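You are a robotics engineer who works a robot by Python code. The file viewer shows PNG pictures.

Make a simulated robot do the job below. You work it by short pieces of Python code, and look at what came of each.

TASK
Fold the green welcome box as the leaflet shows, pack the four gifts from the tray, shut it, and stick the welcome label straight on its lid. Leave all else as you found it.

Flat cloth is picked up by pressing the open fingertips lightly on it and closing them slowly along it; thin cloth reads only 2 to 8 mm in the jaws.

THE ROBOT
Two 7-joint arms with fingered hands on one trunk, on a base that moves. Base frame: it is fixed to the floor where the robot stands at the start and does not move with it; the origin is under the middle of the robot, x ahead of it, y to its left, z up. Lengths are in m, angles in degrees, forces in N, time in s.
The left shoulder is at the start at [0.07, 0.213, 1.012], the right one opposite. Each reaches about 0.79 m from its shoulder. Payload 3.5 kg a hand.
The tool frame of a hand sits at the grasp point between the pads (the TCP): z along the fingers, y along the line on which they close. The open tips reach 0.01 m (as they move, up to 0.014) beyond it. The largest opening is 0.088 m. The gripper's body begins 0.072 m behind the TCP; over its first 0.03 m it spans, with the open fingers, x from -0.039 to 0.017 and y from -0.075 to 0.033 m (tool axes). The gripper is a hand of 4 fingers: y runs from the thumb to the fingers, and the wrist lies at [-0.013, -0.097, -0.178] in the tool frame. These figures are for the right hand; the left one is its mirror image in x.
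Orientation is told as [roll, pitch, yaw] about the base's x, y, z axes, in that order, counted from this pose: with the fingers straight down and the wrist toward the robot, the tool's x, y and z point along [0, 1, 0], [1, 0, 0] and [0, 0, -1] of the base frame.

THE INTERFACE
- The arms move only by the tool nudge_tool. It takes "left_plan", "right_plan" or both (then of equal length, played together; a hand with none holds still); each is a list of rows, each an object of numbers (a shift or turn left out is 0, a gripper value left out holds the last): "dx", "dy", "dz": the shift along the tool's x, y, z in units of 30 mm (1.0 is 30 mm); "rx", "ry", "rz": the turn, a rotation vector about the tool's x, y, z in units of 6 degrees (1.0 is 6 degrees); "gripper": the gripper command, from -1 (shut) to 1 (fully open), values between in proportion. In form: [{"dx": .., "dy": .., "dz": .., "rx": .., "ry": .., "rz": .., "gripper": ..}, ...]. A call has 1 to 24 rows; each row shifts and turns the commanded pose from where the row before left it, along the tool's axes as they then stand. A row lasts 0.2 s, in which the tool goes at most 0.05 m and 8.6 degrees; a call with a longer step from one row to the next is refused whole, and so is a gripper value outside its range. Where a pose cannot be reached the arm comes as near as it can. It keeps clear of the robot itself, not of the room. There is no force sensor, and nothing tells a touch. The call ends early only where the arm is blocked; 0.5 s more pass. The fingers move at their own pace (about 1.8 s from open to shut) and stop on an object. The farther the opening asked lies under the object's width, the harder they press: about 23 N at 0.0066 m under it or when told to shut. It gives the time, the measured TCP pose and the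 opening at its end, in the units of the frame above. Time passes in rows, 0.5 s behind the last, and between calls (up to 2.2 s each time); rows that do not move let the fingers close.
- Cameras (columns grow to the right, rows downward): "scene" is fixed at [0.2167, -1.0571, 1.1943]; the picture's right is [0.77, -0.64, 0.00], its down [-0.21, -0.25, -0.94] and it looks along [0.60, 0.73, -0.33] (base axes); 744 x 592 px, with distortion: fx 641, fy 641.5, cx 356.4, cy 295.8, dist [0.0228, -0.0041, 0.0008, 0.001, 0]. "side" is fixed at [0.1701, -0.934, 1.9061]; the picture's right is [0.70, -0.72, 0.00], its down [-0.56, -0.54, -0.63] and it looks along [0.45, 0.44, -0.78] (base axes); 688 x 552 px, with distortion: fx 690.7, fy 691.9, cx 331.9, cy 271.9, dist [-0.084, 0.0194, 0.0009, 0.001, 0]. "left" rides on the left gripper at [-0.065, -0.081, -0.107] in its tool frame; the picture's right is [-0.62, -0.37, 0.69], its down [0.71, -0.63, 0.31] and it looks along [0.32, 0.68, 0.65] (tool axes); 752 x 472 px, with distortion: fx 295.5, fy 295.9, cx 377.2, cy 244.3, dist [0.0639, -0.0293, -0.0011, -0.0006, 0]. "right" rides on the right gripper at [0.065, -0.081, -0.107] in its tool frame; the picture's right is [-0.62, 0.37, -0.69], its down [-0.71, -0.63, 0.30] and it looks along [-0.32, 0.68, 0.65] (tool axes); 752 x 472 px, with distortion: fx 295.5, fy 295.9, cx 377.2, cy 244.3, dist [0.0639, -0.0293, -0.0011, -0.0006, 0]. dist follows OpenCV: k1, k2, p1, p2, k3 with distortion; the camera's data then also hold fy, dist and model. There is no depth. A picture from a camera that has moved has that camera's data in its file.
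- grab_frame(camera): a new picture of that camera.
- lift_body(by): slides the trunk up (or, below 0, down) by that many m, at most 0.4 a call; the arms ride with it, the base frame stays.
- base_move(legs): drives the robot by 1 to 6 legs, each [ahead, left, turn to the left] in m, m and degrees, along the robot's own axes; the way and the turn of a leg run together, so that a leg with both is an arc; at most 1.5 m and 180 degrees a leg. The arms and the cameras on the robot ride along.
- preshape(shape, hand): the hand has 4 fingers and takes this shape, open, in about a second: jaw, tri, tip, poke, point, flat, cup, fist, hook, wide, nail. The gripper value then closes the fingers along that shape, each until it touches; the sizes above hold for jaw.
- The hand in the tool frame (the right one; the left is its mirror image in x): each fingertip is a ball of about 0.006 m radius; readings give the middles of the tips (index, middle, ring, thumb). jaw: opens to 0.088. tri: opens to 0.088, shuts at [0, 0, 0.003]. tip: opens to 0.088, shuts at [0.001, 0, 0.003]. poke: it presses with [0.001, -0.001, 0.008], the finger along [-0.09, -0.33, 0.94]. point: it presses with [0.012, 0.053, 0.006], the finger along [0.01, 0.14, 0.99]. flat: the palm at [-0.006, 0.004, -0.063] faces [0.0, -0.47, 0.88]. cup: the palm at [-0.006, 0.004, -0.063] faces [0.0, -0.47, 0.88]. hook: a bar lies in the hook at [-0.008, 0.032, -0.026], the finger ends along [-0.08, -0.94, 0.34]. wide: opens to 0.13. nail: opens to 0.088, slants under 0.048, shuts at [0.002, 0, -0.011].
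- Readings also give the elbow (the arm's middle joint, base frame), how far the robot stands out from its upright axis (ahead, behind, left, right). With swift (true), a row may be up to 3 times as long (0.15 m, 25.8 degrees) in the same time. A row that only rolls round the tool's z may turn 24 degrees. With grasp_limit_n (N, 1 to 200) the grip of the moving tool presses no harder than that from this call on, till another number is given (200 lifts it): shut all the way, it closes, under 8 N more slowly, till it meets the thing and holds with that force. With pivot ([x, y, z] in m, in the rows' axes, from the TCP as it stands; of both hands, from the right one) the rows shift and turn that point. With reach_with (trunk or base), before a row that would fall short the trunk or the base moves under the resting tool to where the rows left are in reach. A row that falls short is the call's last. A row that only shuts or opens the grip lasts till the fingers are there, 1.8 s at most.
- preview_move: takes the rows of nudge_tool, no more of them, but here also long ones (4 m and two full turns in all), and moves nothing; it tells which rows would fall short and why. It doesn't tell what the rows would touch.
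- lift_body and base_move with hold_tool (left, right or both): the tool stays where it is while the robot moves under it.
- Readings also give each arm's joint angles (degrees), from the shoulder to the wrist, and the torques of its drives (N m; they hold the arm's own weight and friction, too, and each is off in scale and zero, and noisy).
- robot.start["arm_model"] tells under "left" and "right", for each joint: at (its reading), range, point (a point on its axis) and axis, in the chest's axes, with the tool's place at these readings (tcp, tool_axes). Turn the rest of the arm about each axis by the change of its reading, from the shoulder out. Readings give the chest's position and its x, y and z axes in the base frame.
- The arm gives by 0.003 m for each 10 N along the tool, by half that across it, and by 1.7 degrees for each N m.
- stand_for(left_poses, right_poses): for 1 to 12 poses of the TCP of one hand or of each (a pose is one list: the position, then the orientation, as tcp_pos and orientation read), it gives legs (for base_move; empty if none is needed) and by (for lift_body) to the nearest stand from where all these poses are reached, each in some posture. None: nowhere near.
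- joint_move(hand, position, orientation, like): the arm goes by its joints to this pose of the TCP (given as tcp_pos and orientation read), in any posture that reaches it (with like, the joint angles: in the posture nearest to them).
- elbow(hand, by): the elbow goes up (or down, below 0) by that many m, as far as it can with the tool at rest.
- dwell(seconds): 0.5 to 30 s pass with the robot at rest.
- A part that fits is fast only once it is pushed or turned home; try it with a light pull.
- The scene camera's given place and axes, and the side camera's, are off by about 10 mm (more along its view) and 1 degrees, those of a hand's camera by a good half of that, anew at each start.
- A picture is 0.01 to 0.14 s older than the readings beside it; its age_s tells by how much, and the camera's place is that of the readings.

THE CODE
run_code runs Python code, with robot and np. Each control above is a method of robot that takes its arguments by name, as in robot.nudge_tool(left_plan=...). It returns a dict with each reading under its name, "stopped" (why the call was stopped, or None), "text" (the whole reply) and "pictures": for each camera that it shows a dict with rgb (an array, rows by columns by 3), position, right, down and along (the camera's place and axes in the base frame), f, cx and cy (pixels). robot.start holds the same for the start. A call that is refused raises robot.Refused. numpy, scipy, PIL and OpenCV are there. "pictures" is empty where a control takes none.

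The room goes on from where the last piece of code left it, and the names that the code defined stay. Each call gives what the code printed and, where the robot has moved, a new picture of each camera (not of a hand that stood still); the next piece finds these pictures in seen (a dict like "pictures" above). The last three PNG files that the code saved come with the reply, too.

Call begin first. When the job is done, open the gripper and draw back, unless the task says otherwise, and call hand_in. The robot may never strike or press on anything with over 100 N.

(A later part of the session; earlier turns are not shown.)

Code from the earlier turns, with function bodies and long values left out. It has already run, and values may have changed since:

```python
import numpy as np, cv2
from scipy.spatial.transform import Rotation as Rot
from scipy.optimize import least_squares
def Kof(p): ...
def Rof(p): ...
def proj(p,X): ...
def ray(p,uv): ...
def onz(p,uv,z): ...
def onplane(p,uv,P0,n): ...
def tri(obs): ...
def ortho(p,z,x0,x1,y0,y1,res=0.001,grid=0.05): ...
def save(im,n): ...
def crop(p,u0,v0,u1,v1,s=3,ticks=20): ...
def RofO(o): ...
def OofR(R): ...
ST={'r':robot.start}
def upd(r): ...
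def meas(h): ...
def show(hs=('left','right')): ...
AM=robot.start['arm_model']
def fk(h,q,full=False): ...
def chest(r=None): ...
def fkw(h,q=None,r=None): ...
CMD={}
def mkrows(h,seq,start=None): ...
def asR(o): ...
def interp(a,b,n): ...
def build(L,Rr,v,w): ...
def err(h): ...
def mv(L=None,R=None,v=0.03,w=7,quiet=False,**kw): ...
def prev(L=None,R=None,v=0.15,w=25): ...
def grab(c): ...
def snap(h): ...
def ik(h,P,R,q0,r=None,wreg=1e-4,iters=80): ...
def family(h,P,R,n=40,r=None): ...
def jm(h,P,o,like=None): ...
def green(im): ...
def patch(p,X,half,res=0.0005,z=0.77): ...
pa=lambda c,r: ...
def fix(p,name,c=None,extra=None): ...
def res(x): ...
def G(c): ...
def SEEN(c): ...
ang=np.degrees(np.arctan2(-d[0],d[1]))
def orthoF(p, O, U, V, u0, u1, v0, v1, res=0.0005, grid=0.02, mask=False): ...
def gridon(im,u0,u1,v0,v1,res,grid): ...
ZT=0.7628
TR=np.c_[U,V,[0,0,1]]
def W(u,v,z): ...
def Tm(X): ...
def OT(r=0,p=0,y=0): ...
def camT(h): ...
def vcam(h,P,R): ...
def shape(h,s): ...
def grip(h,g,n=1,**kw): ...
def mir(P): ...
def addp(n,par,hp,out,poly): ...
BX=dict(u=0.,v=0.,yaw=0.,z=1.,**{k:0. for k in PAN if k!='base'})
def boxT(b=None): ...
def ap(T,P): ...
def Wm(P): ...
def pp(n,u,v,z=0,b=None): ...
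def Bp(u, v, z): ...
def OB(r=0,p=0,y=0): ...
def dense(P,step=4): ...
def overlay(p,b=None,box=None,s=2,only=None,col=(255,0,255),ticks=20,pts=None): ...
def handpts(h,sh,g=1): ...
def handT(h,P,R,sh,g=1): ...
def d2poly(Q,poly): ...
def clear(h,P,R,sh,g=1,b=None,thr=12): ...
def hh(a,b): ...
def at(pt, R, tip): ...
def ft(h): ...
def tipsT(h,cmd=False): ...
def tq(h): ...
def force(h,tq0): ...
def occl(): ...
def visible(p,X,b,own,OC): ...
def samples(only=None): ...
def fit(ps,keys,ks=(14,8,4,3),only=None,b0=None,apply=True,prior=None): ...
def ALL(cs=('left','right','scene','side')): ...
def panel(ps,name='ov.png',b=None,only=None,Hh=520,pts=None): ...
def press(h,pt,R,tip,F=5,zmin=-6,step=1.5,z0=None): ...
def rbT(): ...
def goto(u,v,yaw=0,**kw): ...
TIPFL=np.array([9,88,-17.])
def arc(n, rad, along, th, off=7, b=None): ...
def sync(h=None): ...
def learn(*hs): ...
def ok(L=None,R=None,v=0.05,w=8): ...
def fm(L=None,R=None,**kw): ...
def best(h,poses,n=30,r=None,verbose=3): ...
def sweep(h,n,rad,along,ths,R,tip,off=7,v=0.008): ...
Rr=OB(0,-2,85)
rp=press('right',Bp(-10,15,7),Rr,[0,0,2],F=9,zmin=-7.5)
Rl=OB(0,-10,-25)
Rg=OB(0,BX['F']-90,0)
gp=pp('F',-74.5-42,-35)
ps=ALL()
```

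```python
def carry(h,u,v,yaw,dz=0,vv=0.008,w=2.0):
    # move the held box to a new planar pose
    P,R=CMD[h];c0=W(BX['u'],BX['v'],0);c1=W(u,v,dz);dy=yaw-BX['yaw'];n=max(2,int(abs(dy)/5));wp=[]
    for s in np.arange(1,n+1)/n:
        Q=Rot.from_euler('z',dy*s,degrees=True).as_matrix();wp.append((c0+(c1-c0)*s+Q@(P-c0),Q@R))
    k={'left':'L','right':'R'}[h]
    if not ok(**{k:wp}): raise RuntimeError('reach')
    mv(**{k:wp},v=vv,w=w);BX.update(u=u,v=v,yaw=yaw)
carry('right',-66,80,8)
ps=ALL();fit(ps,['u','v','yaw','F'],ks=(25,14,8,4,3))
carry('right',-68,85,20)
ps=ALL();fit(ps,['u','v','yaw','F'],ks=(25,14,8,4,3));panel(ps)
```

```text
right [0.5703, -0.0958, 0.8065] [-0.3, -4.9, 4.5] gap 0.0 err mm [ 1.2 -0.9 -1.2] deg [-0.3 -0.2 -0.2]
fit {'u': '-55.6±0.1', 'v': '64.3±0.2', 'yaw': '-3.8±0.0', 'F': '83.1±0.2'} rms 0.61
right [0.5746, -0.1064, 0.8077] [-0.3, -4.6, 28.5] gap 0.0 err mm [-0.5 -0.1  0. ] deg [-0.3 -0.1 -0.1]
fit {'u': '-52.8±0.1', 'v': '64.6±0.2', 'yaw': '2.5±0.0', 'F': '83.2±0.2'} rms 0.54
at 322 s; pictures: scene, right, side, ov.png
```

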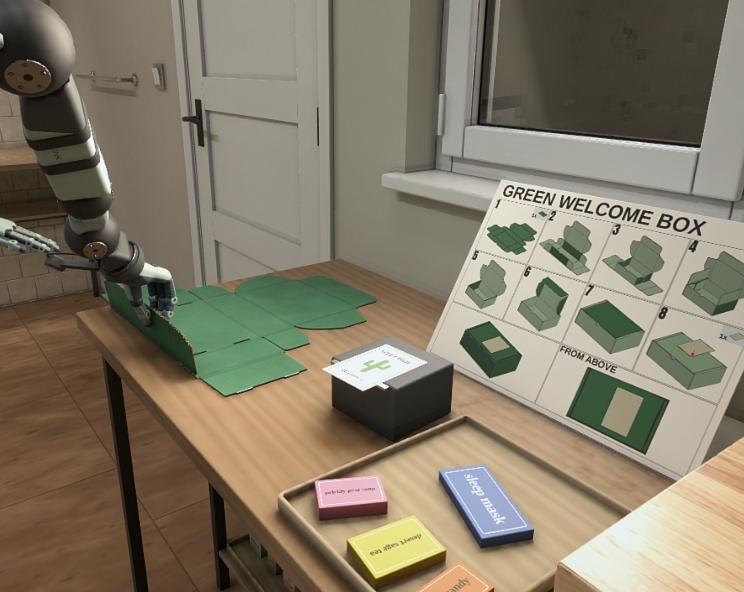

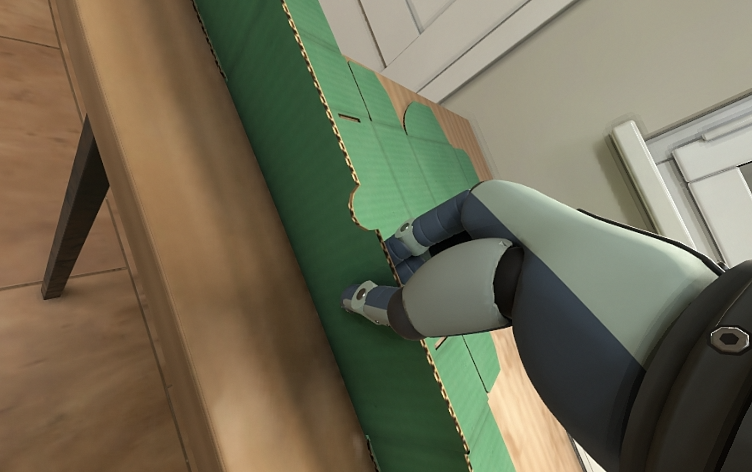

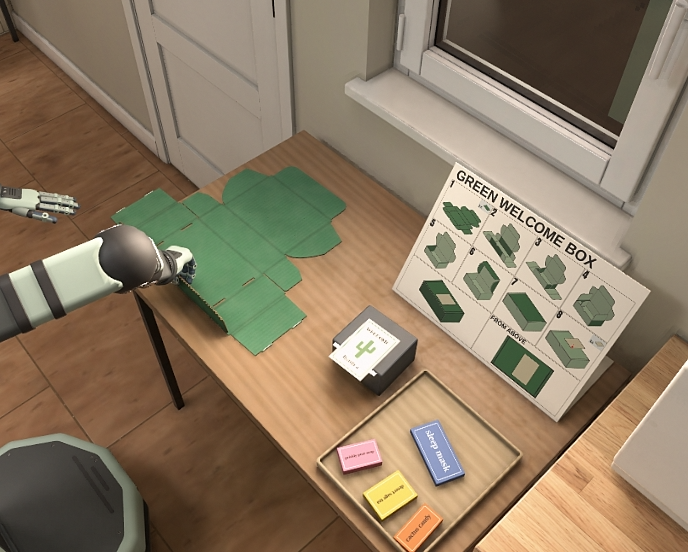

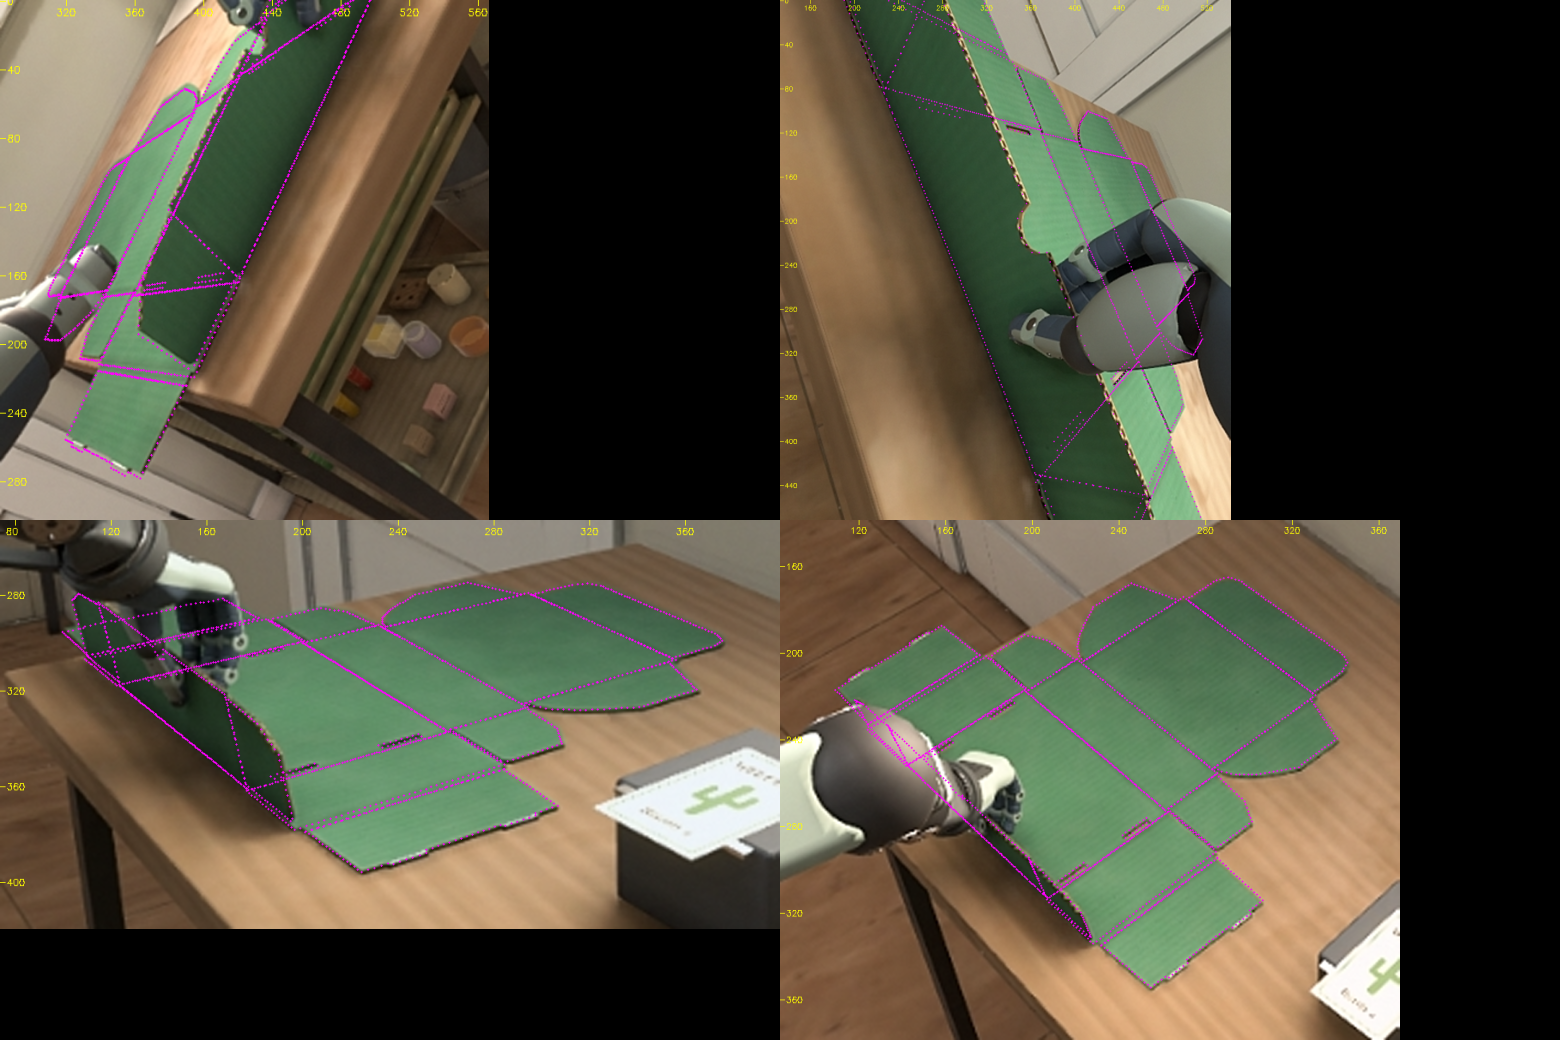

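```python
fm(L=at(Bp(-150,200,140),Rl,TIPFL),quiet=True)
shape('left','jaw');grip('left',-0.3)
Rgl=OB(0,BX['F']-90,-12);gl=pp('F',-74.5-44,88)
print(hh((*at(gl,Rgl,[0,-1,2]),'jaw',-0.3),(*CMD['right'],'jaw',-1)))
fm(L=at(gl+[0,0,60],Rgl,[0,-1,2]));show()
fm(L=at(gl,Rgl,[0,-1,2]),v=0.015)
grip('left',-1,grasp_limit_n=10)
ps=ALL();fit(ps,['u','v','yaw','F'])
def carry2(u,v,yaw,dz=0,vv=0.008,w=2.0):
    c0=W(BX['u'],BX['v'],0);c1=W(u,v,dz);dy=yaw-BX['yaw'];n=max(2,int(abs(dy)/5));wp={'left':[],'right':[]}
    for s in np.arange(1,n+1)/n:
        Q=Rot.from_euler('z',dy*s,degrees=True).as_matrix()
        for h in wp: wp[h].append((c0+(c1-c0)*s+Q@(CMD[h][0]-c0),Q@CMD[h][1]))
    if not ok(wp['left'],wp['right']): raise RuntimeError('reach')
    mv(wp['left'],wp['right'],v=vv,w=w);BX.update(u=u,v=v,yaw=yaw)
carry2(-58,85,20)
ps=ALL();fit(ps,['u','v','yaw','F'],ks=(25,14,8,4,3));panel(ps)
```

```text
(30.7, 'cam', 'cam')
left [0.5816, 0.0201, 0.8735] [0.1, -6.7, -13.0] gap 0.0307 err mm [1.3 1.5 3.9] deg [ 0.1  0.  -0.2]
left [0.5816, 0.0201, 0.8735] [0.1, -6.7, -13.0] gap 0.0307 jaw q [109.7, 12.0, 33.2, 106.7, 24.5, 37.0, -15.7] elb [0.4107, 0.2006, 1.2857]
right [0.5762, -0.1062, 0.8078] [-0.2, -4.6, 28.5] gap 0.0 jaw q [94.5, 14.9, 38.1, 92.6, 7.7, 26.4, -51.9] elb [0.3934, -0.331, 1.2158]
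t 327.7 stopped None base [0.0455, -0.0404, -3.4] chest [0.0521, -0.0396, 1.2108]
left [0.581, 0.0189, 0.8092] [0.1, -6.7, -13.0] gap 0.0306 err mm [ 0.7  0.3 -0.4] deg [ 0.1  0.  -0.2]
fit {'u': '-32.8±0.3', 'v': '88.8±0.4', 'yaw': '3.2±0.1', 'F': '78.2±0.9'} rms 0.76
left [0.5407, -0.0159, 0.8096] [-0.1, -6.7, 4.0] gap 0.0 err mm [ 0.6 -0.7  0.1] deg [-0.1  0.1 -0. ]
right [0.571, -0.1361, 0.808] [0.1, -4.5, 45.2] gap 0.0 err mm [-0.2  0.1  0.3] deg [-0.1  0.2 -0.1]
fit {'u': '-29.0±0.3', 'v': '90.5±0.3', 'yaw': '18.5±0.1', 'F': '58.9±0.3'} rms 0.72
at 334 s; pictures: scene, right, left, side, ov.png
```

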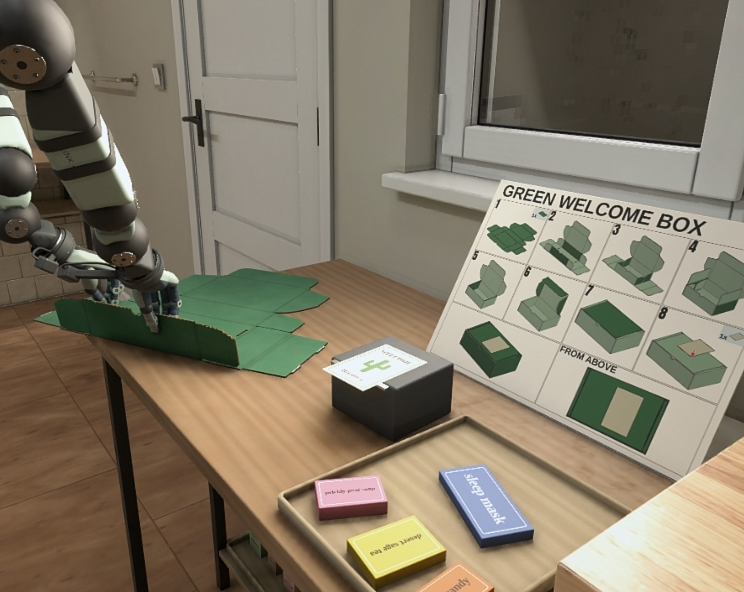

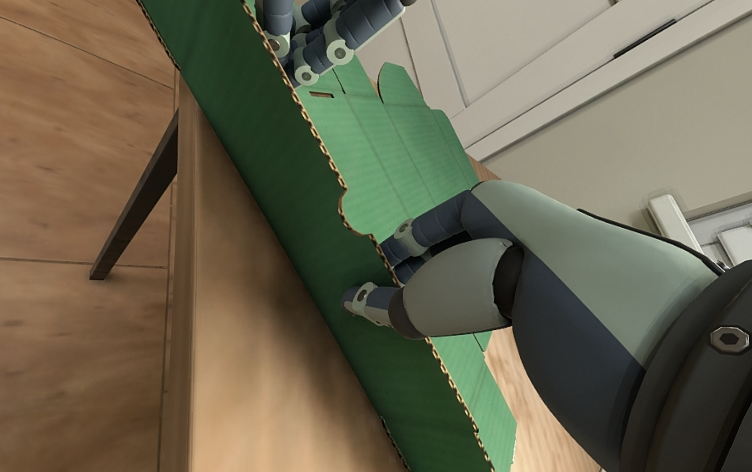

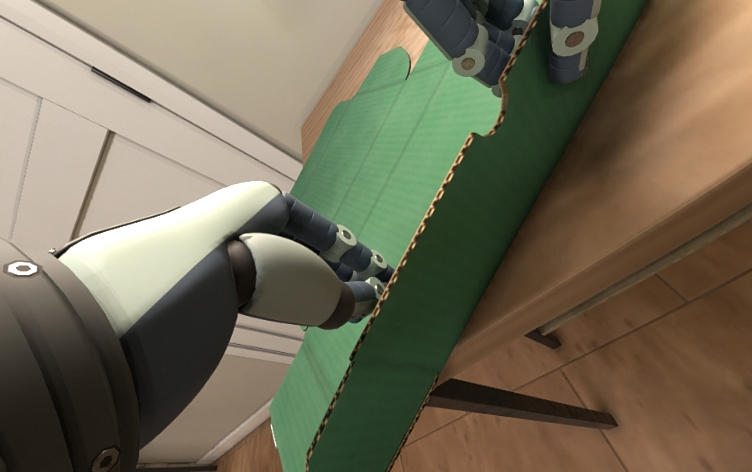

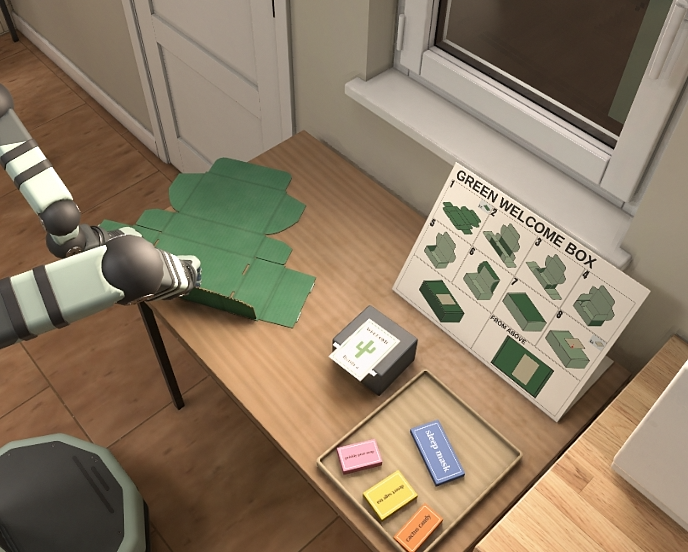

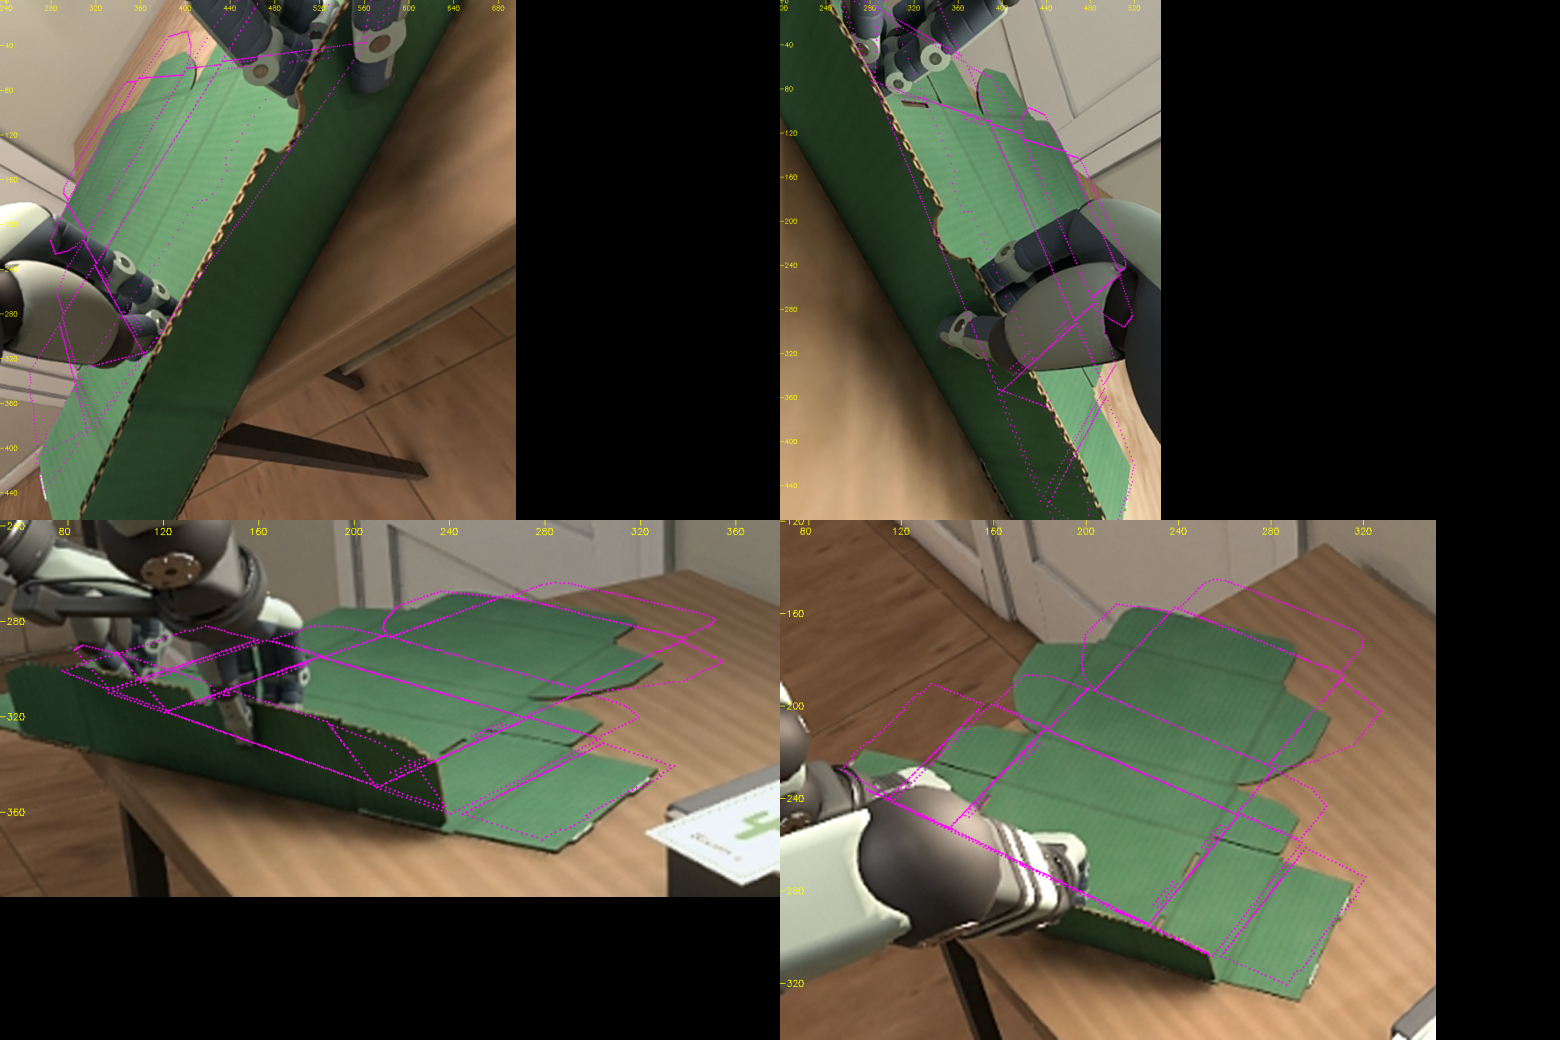

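```python
ps=ALL();P_={p['name']:p for p in ps}
a_=Tm(onz(P_['side'],[(293,327),(314,278),(305,206)],ZT+0.002));print(a_)
def pose_from(pts,model):
    def f(x):
        c,s=np.cos(np.radians(x[2])),np.sin(np.radians(x[2]));return (np.array(model)@np.array([[c,s],[-s,c]])+x[:2]-pts[:,:2]).ravel()
    so=least_squares(f,[BX['u'],BX['v'],BX['yaw']]);print(so.x,np.round(so.fun,1));return so.x
x=pose_from(a_,[(-69,-258),(69,-258),(261.5,-163.5)]);BX.update(u=x[0],v=x[1],yaw=x[2],F=84)
fit(ps,['u','v','yaw','F'],ks=(14,8,4,3));panel(ps);print(tipsT('left'),pp('F',-74.5-44,88))
```

```text
[[ -13.8477 -197.0678    2.    ]
 [  99.6783 -130.873     2.    ]
 [ 223.6837   42.9058    2.    ]]
[-83.3507  60.2616  29.175 ] [-4.  -1.6  3.  -0.5  1.   2.1]
fit {'u': '-80.6±0.2', 'v': '63.1±0.2', 'yaw': '29.0±0.0', 'F': '83.2±0.2'} rms 0.48
[[-170.0937  107.2225   43.8529]
 [-172.5434  121.5277   43.9564]
 [-173.8713  134.5699   47.0942]
 [-175.6116  113.1732   44.5959]] [-192.9851  101.4176   44.6892]
at 334 s; pictures: ov.png
```

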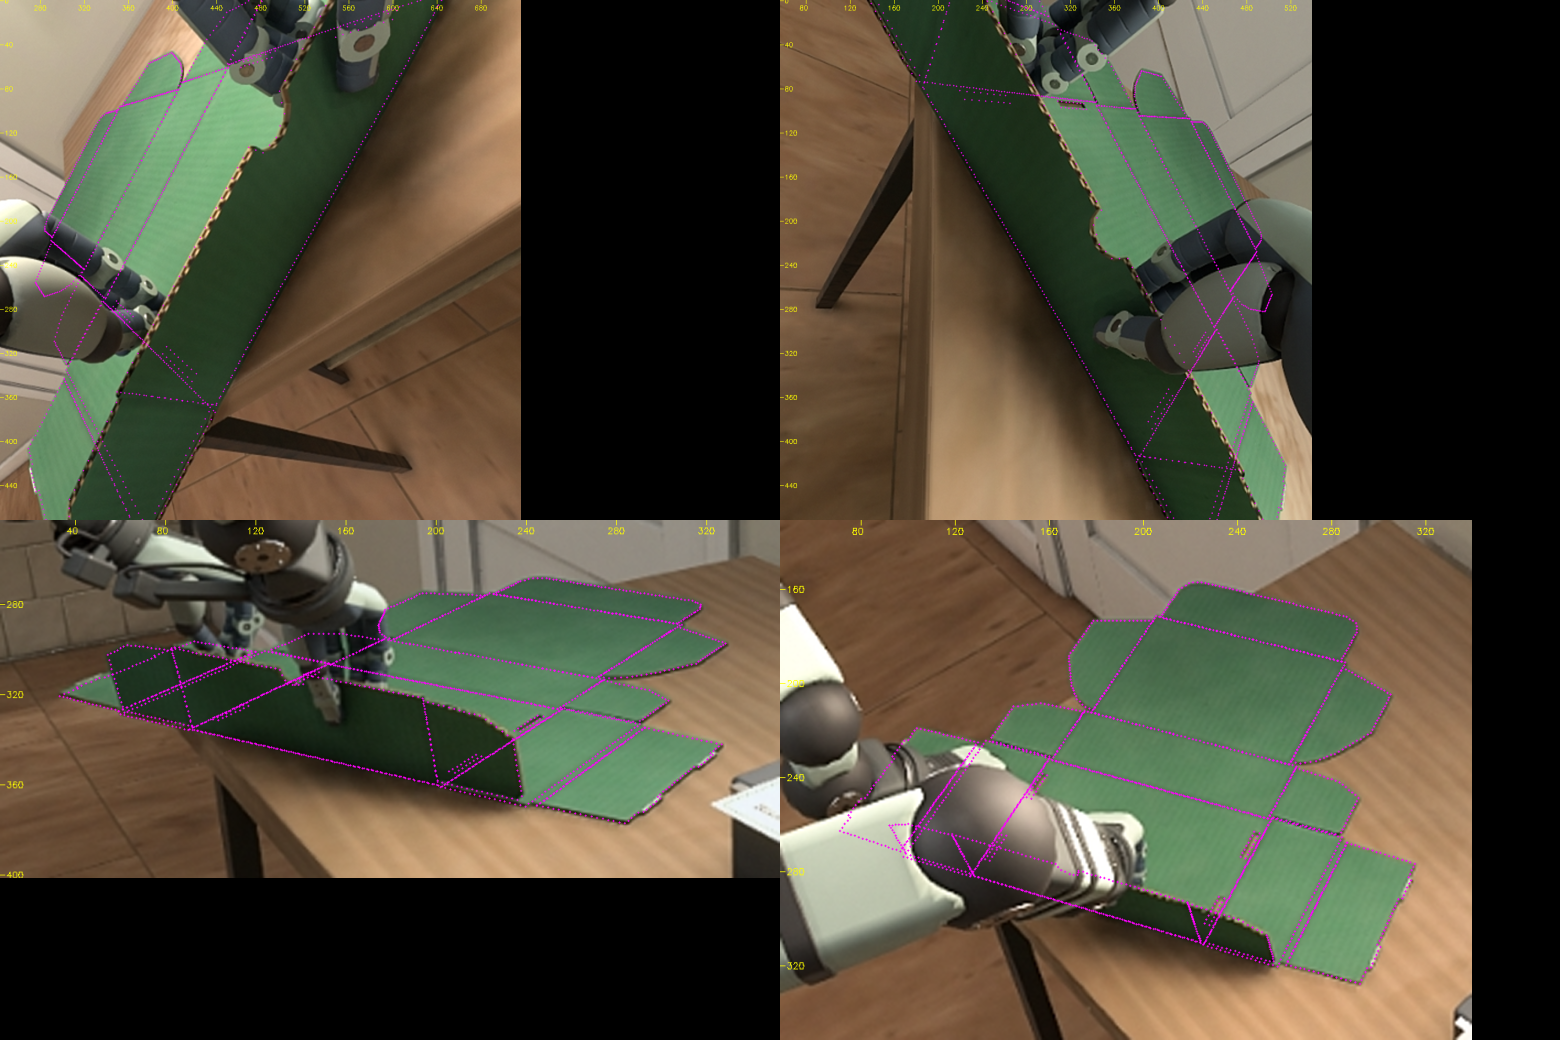

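```python
grip('right',-0.3)
mv(L=(CMD['left'][0]+[0,0,0.09],None),R=(CMD['right'][0]+[0,0,0.09],None),v=0.015)
grip('left',0.3);grip('right',0.4)
fm(L=(W(-150,280,190),OT(0,0,-10)),R=(W(-170,-60,190),OT(0,0,30)))
ps=ALL();fit(ps,['u','v','yaw','F'],ks=(25,14,8,4,3));panel(ps)
def vr(u,v,yaw,z):
    a=np.radians(yaw+ang);P=W(u,v,0);return {'chest position':[P[0]+0.007*np.cos(a),P[1]+0.007*np.sin(a),z],'chest axes':[[np.cos(a),np.sin(a),0],[-np.sin(a),np.cos(a),0],[0,0,1]]}
def RB(y,z):
    # tool orientation from its y and z axes given in the box frame
    z=np.array(z,float);z/=np.linalg.norm(z);y=np.array(y,float);y-=z*(y@z);y/=np.linalg.norm(y)
    return TR@Rot.from_euler('z',BX['yaw'],degrees=True).as_matrix()@np.c_[np.cross(y,z),y,z]
TIPJL=np.array([2,34.6,2.5])
def backpose(th):
    phi=np.radians(np.interp(th,[-10,125],[30,95]));R=RB([np.sin(phi),0,-np.cos(phi)],[0.15,-1,-0.1])
    p,bb=arc('B',150,121,th,off=7);return at(p,R,TIPJL),bb
Rh=OB(0,-1,10);holdp=Bp(-24,-25,7);hold=at(holdp,Rh,[0,0,2])
ths=[-10,0,20,45,70,90,110,122]
for th in ths:
    a,bb=backpose(th);print(th,clear('left',*a,'jaw',0.3,b=bb),clear('right',*hold,'jaw',0.4,b=bb),hh((*a,'jaw',0.3),(*hold,'jaw',0.4)))
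for st in[(-560,150,0,1.15),(-540,280,-10,1.15),(-480,380,-25,1.15),(-480,380,-25,1.05),(-560,150,0,1.05)]:
    print(st);r_=vr(*st);best('left',[backpose(t)[0] for t in ths],n=16,r=r_,verbose=1);best('right',[hold],n=12,r=r_,verbose=1)
```

```text
left [0.5416, -0.0147, 0.9001] [-0.1, -6.8, 4.0] gap 0.0 err mm [1.5 0.5 0.6] deg [-0.1 -0.  -0. ]
right [0.5723, -0.137, 0.8977] [0.1, -4.5, 45.3] gap 0.0301 err mm [ 1.1 -0.8  0. ] deg [-0.1  0.2 -0. ]
left [0.5744, 0.1511, 0.9531] [-0.1, 0.0, -13.5] gap 0.055 err mm [1.1 0.9 0.3] deg [-0.1  0.  -0.2]
right [0.5332, -0.1885, 0.9535] [-0.3, 0.0, 26.7] gap 0.062 err mm [-0.6 -0.4  0.7] deg [-0.3 -0.1 -0. ]
fit {'u': '-81.1±0.1', 'v': '62.7±0.1', 'yaw': '29.1±0.0', 'F': '82.5±0.2'} rms 0.52
-10 {'lid': (9.9, 'index'), 'WL': (-4.8, 'index')} {'base': (-1.2, 'thumb'), 'F': (7.6, 'thumb'), 'table': (0.8, 'thumb')} (197.5, 'thumb', 'index')
0 {'lid': (9.9, 'index'), 'WL': (-5.0, 'index'), 'table': (7.6, 'ring')} {'base': (-1.2, 'thumb'), 'F': (7.6, 'thumb'), 'table': (0.8, 'thumb')} (195.6, 'thumb', 'index')
20 {'lid': (9.9, 'index'), 'WL': (-5.2, 'index')} {'base': (-1.2, 'thumb'), 'F': (7.6, 'thumb'), 'table': (0.8, 'thumb')} (188.7, 'thumb', 'index')
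45 {'lid': (10.1, 'index'), 'WL': (-4.5, 'index')} {'base': (-1.2, 'thumb'), 'F': (7.6, 'thumb'), 'table': (0.8, 'thumb')} (173.2, 'thumb', 'index')
70 {'lid': (10.4, 'index'), 'WL': (-3.3, 'index')} {'base': (-1.2, 'thumb'), 'F': (7.6, 'thumb'), 'table': (0.8, 'thumb')} (150.4, 'thumb', 'palm')
90 {'lid': (10.5, 'middle'), 'WL': (-5.6, 'ring')} {'base': (-1.2, 'thumb'), 'F': (7.6, 'thumb'), 'table': (0.8, 'thumb')} (135.9, 'thumb', 'palm')
110 {'lid': (10.4, 'middle'), 'WL': (-7.2, 'ring')} {'base': (-1.2, 'thumb'), 'F': (7.6, 'thumb'), 'table': (0.8, 'thumb')} (96.3, 'thumb', 'cam')
122 {'lid': (10.3, 'middle'), 'WL': (-8.0, 'ring')} {'base': (-1.2, 'thumb'), 'F': (7.6, 'thumb'), 'B': (10.5, 'ring'), 'lid': (5.4, 'ring'), 'table': (0.8, 'thumb')} (76.4, 'thumb', 'cam')
(-560, 150, 0, 1.15)
left 0 [47. 42. 99. 84.  6. 18. 30.] [ 21.  27.  80. 122. -84.  18. -97.] 128
right 36 [ 50.  49. 110. 108.  43.  30. -97.] [ 50.  49. 110. 108.  43.  30. -97.] 257
(-540, 280, -10, 1.15)
right 43 [  63.   55.   94.  101.   36.   11. -106.] [  63.   55.   94.  101.   36.   11. -106.] 303
(-480, 380, -25, 1.15)
right 52 [  80.   47.   71.   92.   29.   -6. -110.] [  80.   47.   71.   92.   29.   -6. -110.] 343
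(-480, 380, -25, 1.05)
right 43 [  93.   52.   75.  101.   41.   -9. -102.] [  93.   52.   75.  101.   41.   -9. -102.] 291
(-560, 150, 0, 1.05)
right 26 [ 73.  52. 102. 118.  57.  24. -75.] [ 73.  52. 102. 118.  57.  24. -75.] 233
at 341 s; pictures: scene, right, left, side, ov.png
```

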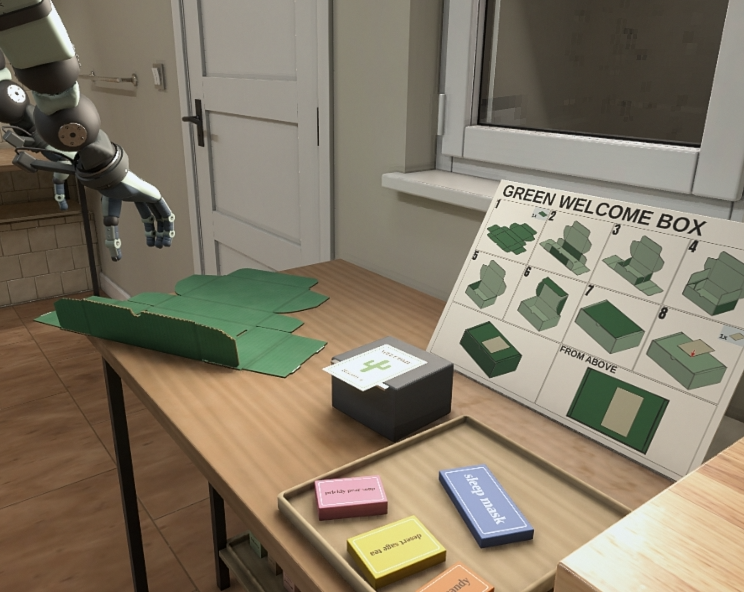

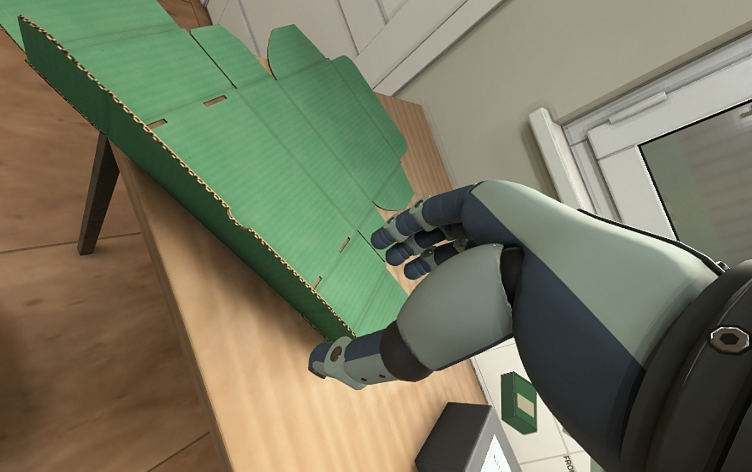

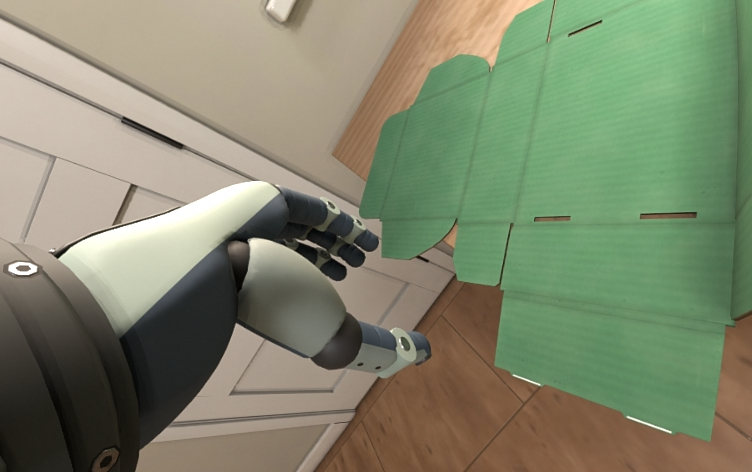

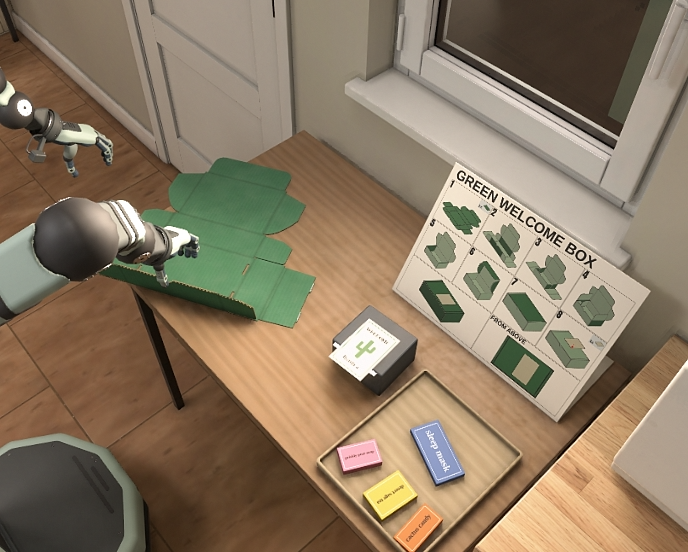

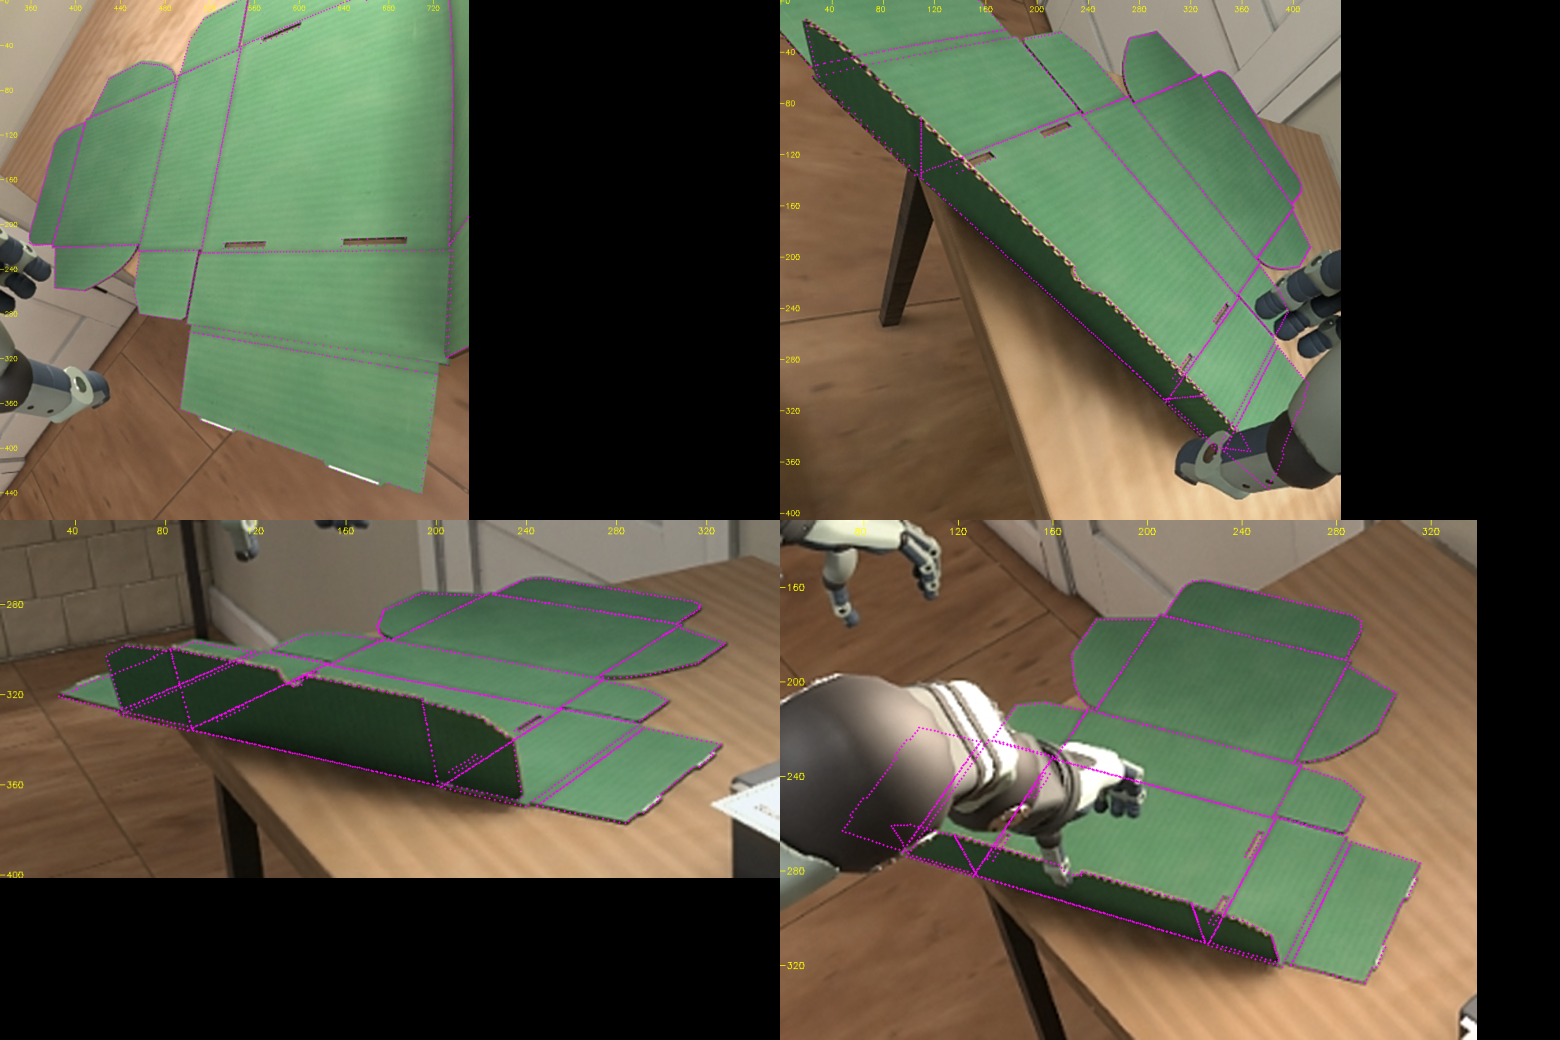

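```python
def margin(h,q):
    lim=np.array(AM[h]['range']);return min((q-lim[:,0]).min(),(lim[:,1]-q).min(),abs(90-abs(q[5]))*0.8)
def relax(h,a,q,r=None,n=3,step=5):
    for _ in range(n):
        p,Rq,pts,axs=fk(h,q,True);J=np.vstack([np.cross(axs,p-pts).T,0.3*axs.T]);nv=np.linalg.svd(J)[2][-1];bq=q
        for s in(step,-step):
            q2,okk=ik(h,*a,q+nv*s,r=r,iters=10)
            if okk and margin(h,q2)>margin(h,bq): bq=q2
        if bq is q:break
        q=bq
    return q
def best(h,poses,n=12,r=None,verbose=1,q0=None):
    out=[];starts=[x[1] for x in family(h,*poses[0],n=n,r=r)] if q0 is None else [np.array(q0,float)]
    starts=[q for q in starts if q[1]<100 and q[0]>-5]
    keep=[]
    for q in starts:
        if all(abs(q-k).max()>25 for k in keep): keep.append(q)
    for q in keep[:4]:
        qq=q;sc=99;ez=9e9;qs=[]
        for a in poses:
            q2,okk=ik(h,*a,qq,r=r)
            if not okk or abs(q2-qq).max()>80: sc=-1;break
            qq=relax(h,a,q2,r,n=6);qs.append(qq);sc=min(sc,margin(h,qq));ez=min(ez,Tm(fkw(h,qq,r)[2][3])[2])
        if sc>=0 and ez>110: out.append((sc,qs[0],qq,ez))
    out.sort(key=lambda x:-x[0])
    for o in out[:verbose]: print(' ',h,round(o[0]),np.round(o[1]),np.round(o[2]),round(o[3]))
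    if not out and verbose: print(' ',h,'none')
    return out[0][1] if out else None
def backpose(th,ph=(30,75),zz=(0.15,-1,-0.35),rad=150,al=121):
    phi=np.radians(np.interp(th,[-10,125],ph));zd=np.interp(th,[0,70],[-0.1,zz[2]]);R=RB([np.sin(phi),0,-np.cos(phi)],[zz[0],-1,zd])
    p,bb=arc('B',rad,al,th,off=7);return at(p,R,TIPJL),bb
for st in[(-560,150,0,1.15),(-600,150,0,1.1),(-590,100,15,1.1),(-560,250,0,1.1)]:
    r_=vr(*st)
    for ph,zz in[((30,75),(0.15,-1,-0.35)),((30,90),(0.0,-1,-0.6))]:
        print(st,ph,zz);best('left',[backpose(t,ph,zz)[0] for t in ths],r=r_)
for th in ths:
    a,bb=backpose(th,(30,90),(0.0,-1,-0.6));print(th,clear('left',*a,'jaw',0.3,b=bb))
```

```text
(-560, 150, 0, 1.15) (30, 75) (0.15, -1, -0.35)
  left 3 [65. 40. 68. 84. -5. 18. 47.] [ 55.  27.  89. 136.  60. 104.  50.] 229
(-560, 150, 0, 1.15) (30, 90) (0.0, -1, -0.6)
  left 3 [66. 41. 68. 80. -4.  7. 42.] [ 66.  30.  82. 139.  62.  94.  41.] 275
(-600, 150, 0, 1.1) (30, 75) (0.15, -1, -0.35)
  left none
(-600, 150, 0, 1.1) (30, 90) (0.0, -1, -0.6)
  left none
(-590, 100, 15, 1.1) (30, 75) (0.15, -1, -0.35)
  left 9 [ 58.  22. 103.  64.  23.   8.  25.] [ 93.  22.  60. 134.   9.  79.  27.] 193
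(-590, 100, 15, 1.1) (30, 90) (0.0, -1, -0.6)
  left none
(-560, 250, 0, 1.1) (30, 75) (0.15, -1, -0.35)
  left none
(-560, 250, 0, 1.1) (30, 90) (0.0, -1, -0.6)
  left none
-10 {'lid': (9.0, 'index'), 'WL': (-6.1, 'index')}
0 {'lid': (9.0, 'index'), 'WL': (-5.1, 'index'), 'table': (9.9, 'ring')}
20 {'lid': (8.6, 'index'), 'WL': (-8.5, 'index')}
45 {'lid': (8.1, 'index'), 'WL': (-8.6, 'index')}
70 {'lid': (7.8, 'index'), 'WL': (-8.5, 'index')}
90 {'lid': (8.3, 'index'), 'WL': (-4.9, 'ring')}
110 {'lid': (8.9, 'index'), 'WL': (-6.3, 'ring')}
122 {'lid': (9.2, 'index'), 'WL': (-7.0, 'ring')}
at 341 s; pictures: none, as the robot has not moved
```

```python
for st in[(-666,59,0,1.21),(-666,59,0,1.12),(-640,0,15,1.15),(-620,-40,10,1.15),(-640,40,0,1.18)]:
    r_=vr(*st)
    for ph,zz in[((30,75),(0.15,-1,-0.35)),((30,70),(0.0,-1,-0.1))]:
        print(st,ph,zz);best('left',[backpose(t,ph,zz)[0] for t in ths],r=r_)
    best('right',[hold],r=r_)
```

```text
(-666, 59, 0, 1.21) (30, 75) (0.15, -1, -0.35)
  left none
(-666, 59, 0, 1.21) (30, 70) (0.0, -1, -0.1)
  left none
  right 43 [  62.   20.   91.   66.   31.   18. -100.] [  62.   20.   91.   66.   31.   18. -100.] 315
(-666, 59, 0, 1.12) (30, 75) (0.15, -1, -0.35)
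  left 13 [ 70.  33.  68.  51.   1. -10.  52.] [ 48.  52.  93. 131. -34.  62. -43.] 192
(-666, 59, 0, 1.12) (30, 70) (0.0, -1, -0.1)
  left 16 [ 69.  30.  69.  40.   1. -24.  47.] [ 71.  58.  65. 128. -35.  41. -15.] 252
  right 47 [ 80.  24.  80.  81.  37.  16. -81.] [ 80.  24.  80.  81.  37.  16. -81.] 304
(-640, 0, 15, 1.15) (30, 75) (0.15, -1, -0.35)
  left none
(-640, 0, 15, 1.15) (30, 70) (0.0, -1, -0.1)
  left none
  right 48 [ 76.  39.  78.  96.  33.  29. -72.] [ 76.  39.  78.  96.  33.  29. -72.] 323
(-620, -40, 10, 1.15) (30, 75) (0.15, -1, -0.35)
  left 14 [ 62.  22.  87.  25.  13. -29.  29.] [ 39.  62. 101. 130. -18.  43. -35.] 244
(-620, -40, 10, 1.15) (30, 70) (0.0, -1, -0.1)
  left none
  right 47 [ 77.  25.  76.  91.  35.  31. -67.] [ 77.  25.  76.  91.  35.  31. -67.] 320
(-640, 40, 0, 1.18) (30, 75) (0.15, -1, -0.35)
  left 17 [ 54.  32.  95.  42.   9. -13.  29.] [ 59.  50.  62. 127. -62.  53. -49.] 263
(-640, 40, 0, 1.18) (30, 70) (0.0, -1, -0.1)
  left 22 [ 57.  25.  91.  25.  11. -31.  25.] [ 76.  51.  38. 122. -60.  35. -20.] 265
  right 46 [ 64.  23.  92.  78.  35.  25. -93.] [ 64.  23.  92.  78.  35.  25. -93.] 295
at 341 s; pictures: none, as the robot has not moved
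```

```python
r=upd(robot.lift_body(by=-0.07));sync()
goto(-648,50)
PH=((30,70),(0.0,-1,-0.1))
a0=backpose(-12,*PH)[0];vB=TR@Rot.from_euler('z',BX['yaw'],degrees=True).apply([0,1,0])
pre=(a0[0]+vB*0.07,a0[1]);pre_hi=(pre[0]+[0,0,0.10],pre[1])
print(clear('left',*pre,'jaw',0.3,thr=30),clear('left',*pre_hi,'jaw',0.3,thr=30),clear('left',*a0,'jaw',0.3))
q=best('left',[pre_hi,pre,a0]+[backpose(t,*PH)[0] for t in ths],verbose=3)
if q is not None:
    jm('left',pre_hi[0]+[0,0,0.04],pre_hi[1],q)
    fm(L=pre_hi,R=at(holdp+[0,0,110],Rh,[0,0,2]))
    fm(L=pre,R=at(holdp+[0,0,75],Rh,[0,0,2]))
    print(ok(L=[a0]+[backpose(t,*PH)[0] for t in ths]))
ps=ALL();fit(ps,['u','v','yaw','F']);show()
```

```text
base [-647.3306   55.2382    0.5834] None
{} {} {}
  left 17 [ 70.  54.  90.  69.  21. -17.  32.] [ 92.  43.  24. 127. -65.  43. -14.] 259
  left 16 [ 72.  54.  86.  69.  19. -17.  33.] [ 62.  60.  68. 128. -40.  38. -23.] 258
  left 16 [ 98.  42.  24.  68. -24. -16.  70.] [ 61.  60.  69. 128. -40.  38. -23.] 260
left jm err (array([-0.0008, -0.0006, -0.002 ]), array([-0.192 ,  0.121 ,  0.1773])) None [77.1, 57.4, 87.1, 74.3, 24.2, -15.8, 35.5]
left [0.7294, 0.1891, 0.857] [-78.8, 59.5, 35.6] gap 0.055 err mm [-1.  -0.5  0.2] deg [-0.1  0.1  0.1]
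right [0.6202, -0.1032, 0.8805] [0.1, -1.1, 36.0] gap 0.062 err mm [ 1.3  0.5 -1.3] deg [ 0.1 -0.   0.2]
left [0.732, 0.188, 0.7565] [-78.8, 59.5, 35.6] gap 0.055 err mm [ 1.6 -1.6 -0.3] deg [-0.1  0.1  0.1]
right [0.6193, -0.1044, 0.8462] [-0.2, -1.0, 35.8] gap 0.062 err mm [ 0.4 -0.7 -0.6] deg [-0.2 -0.1 -0. ]
True
fit {'u': '-82.7±0.1', 'v': '63.7±0.1', 'yaw': '29.1±0.0', 'F': '83.9±0.1'} rms 0.55
left [0.732, 0.188, 0.7565] [-78.8, 59.5, 35.6] gap 0.055 jaw q [61.0, 43.2, 83.8, 49.7, 7.2, -24.7, 32.0] elb [0.3618, 0.3289, 1.023]
right [0.6193, -0.1044, 0.8462] [-0.2, -1.0, 35.8] gap 0.062 jaw q [113.2, 12.1, 36.7, 94.4, 12.9, 7.3, -46.0] elb [0.4007, -0.3268, 1.2314]
t 350.5 stopped None base [0.0639, -0.0457, -2.7] chest [0.0706, -0.0497, 1.1405]
at 351 s; pictures: scene, right, left, side
```

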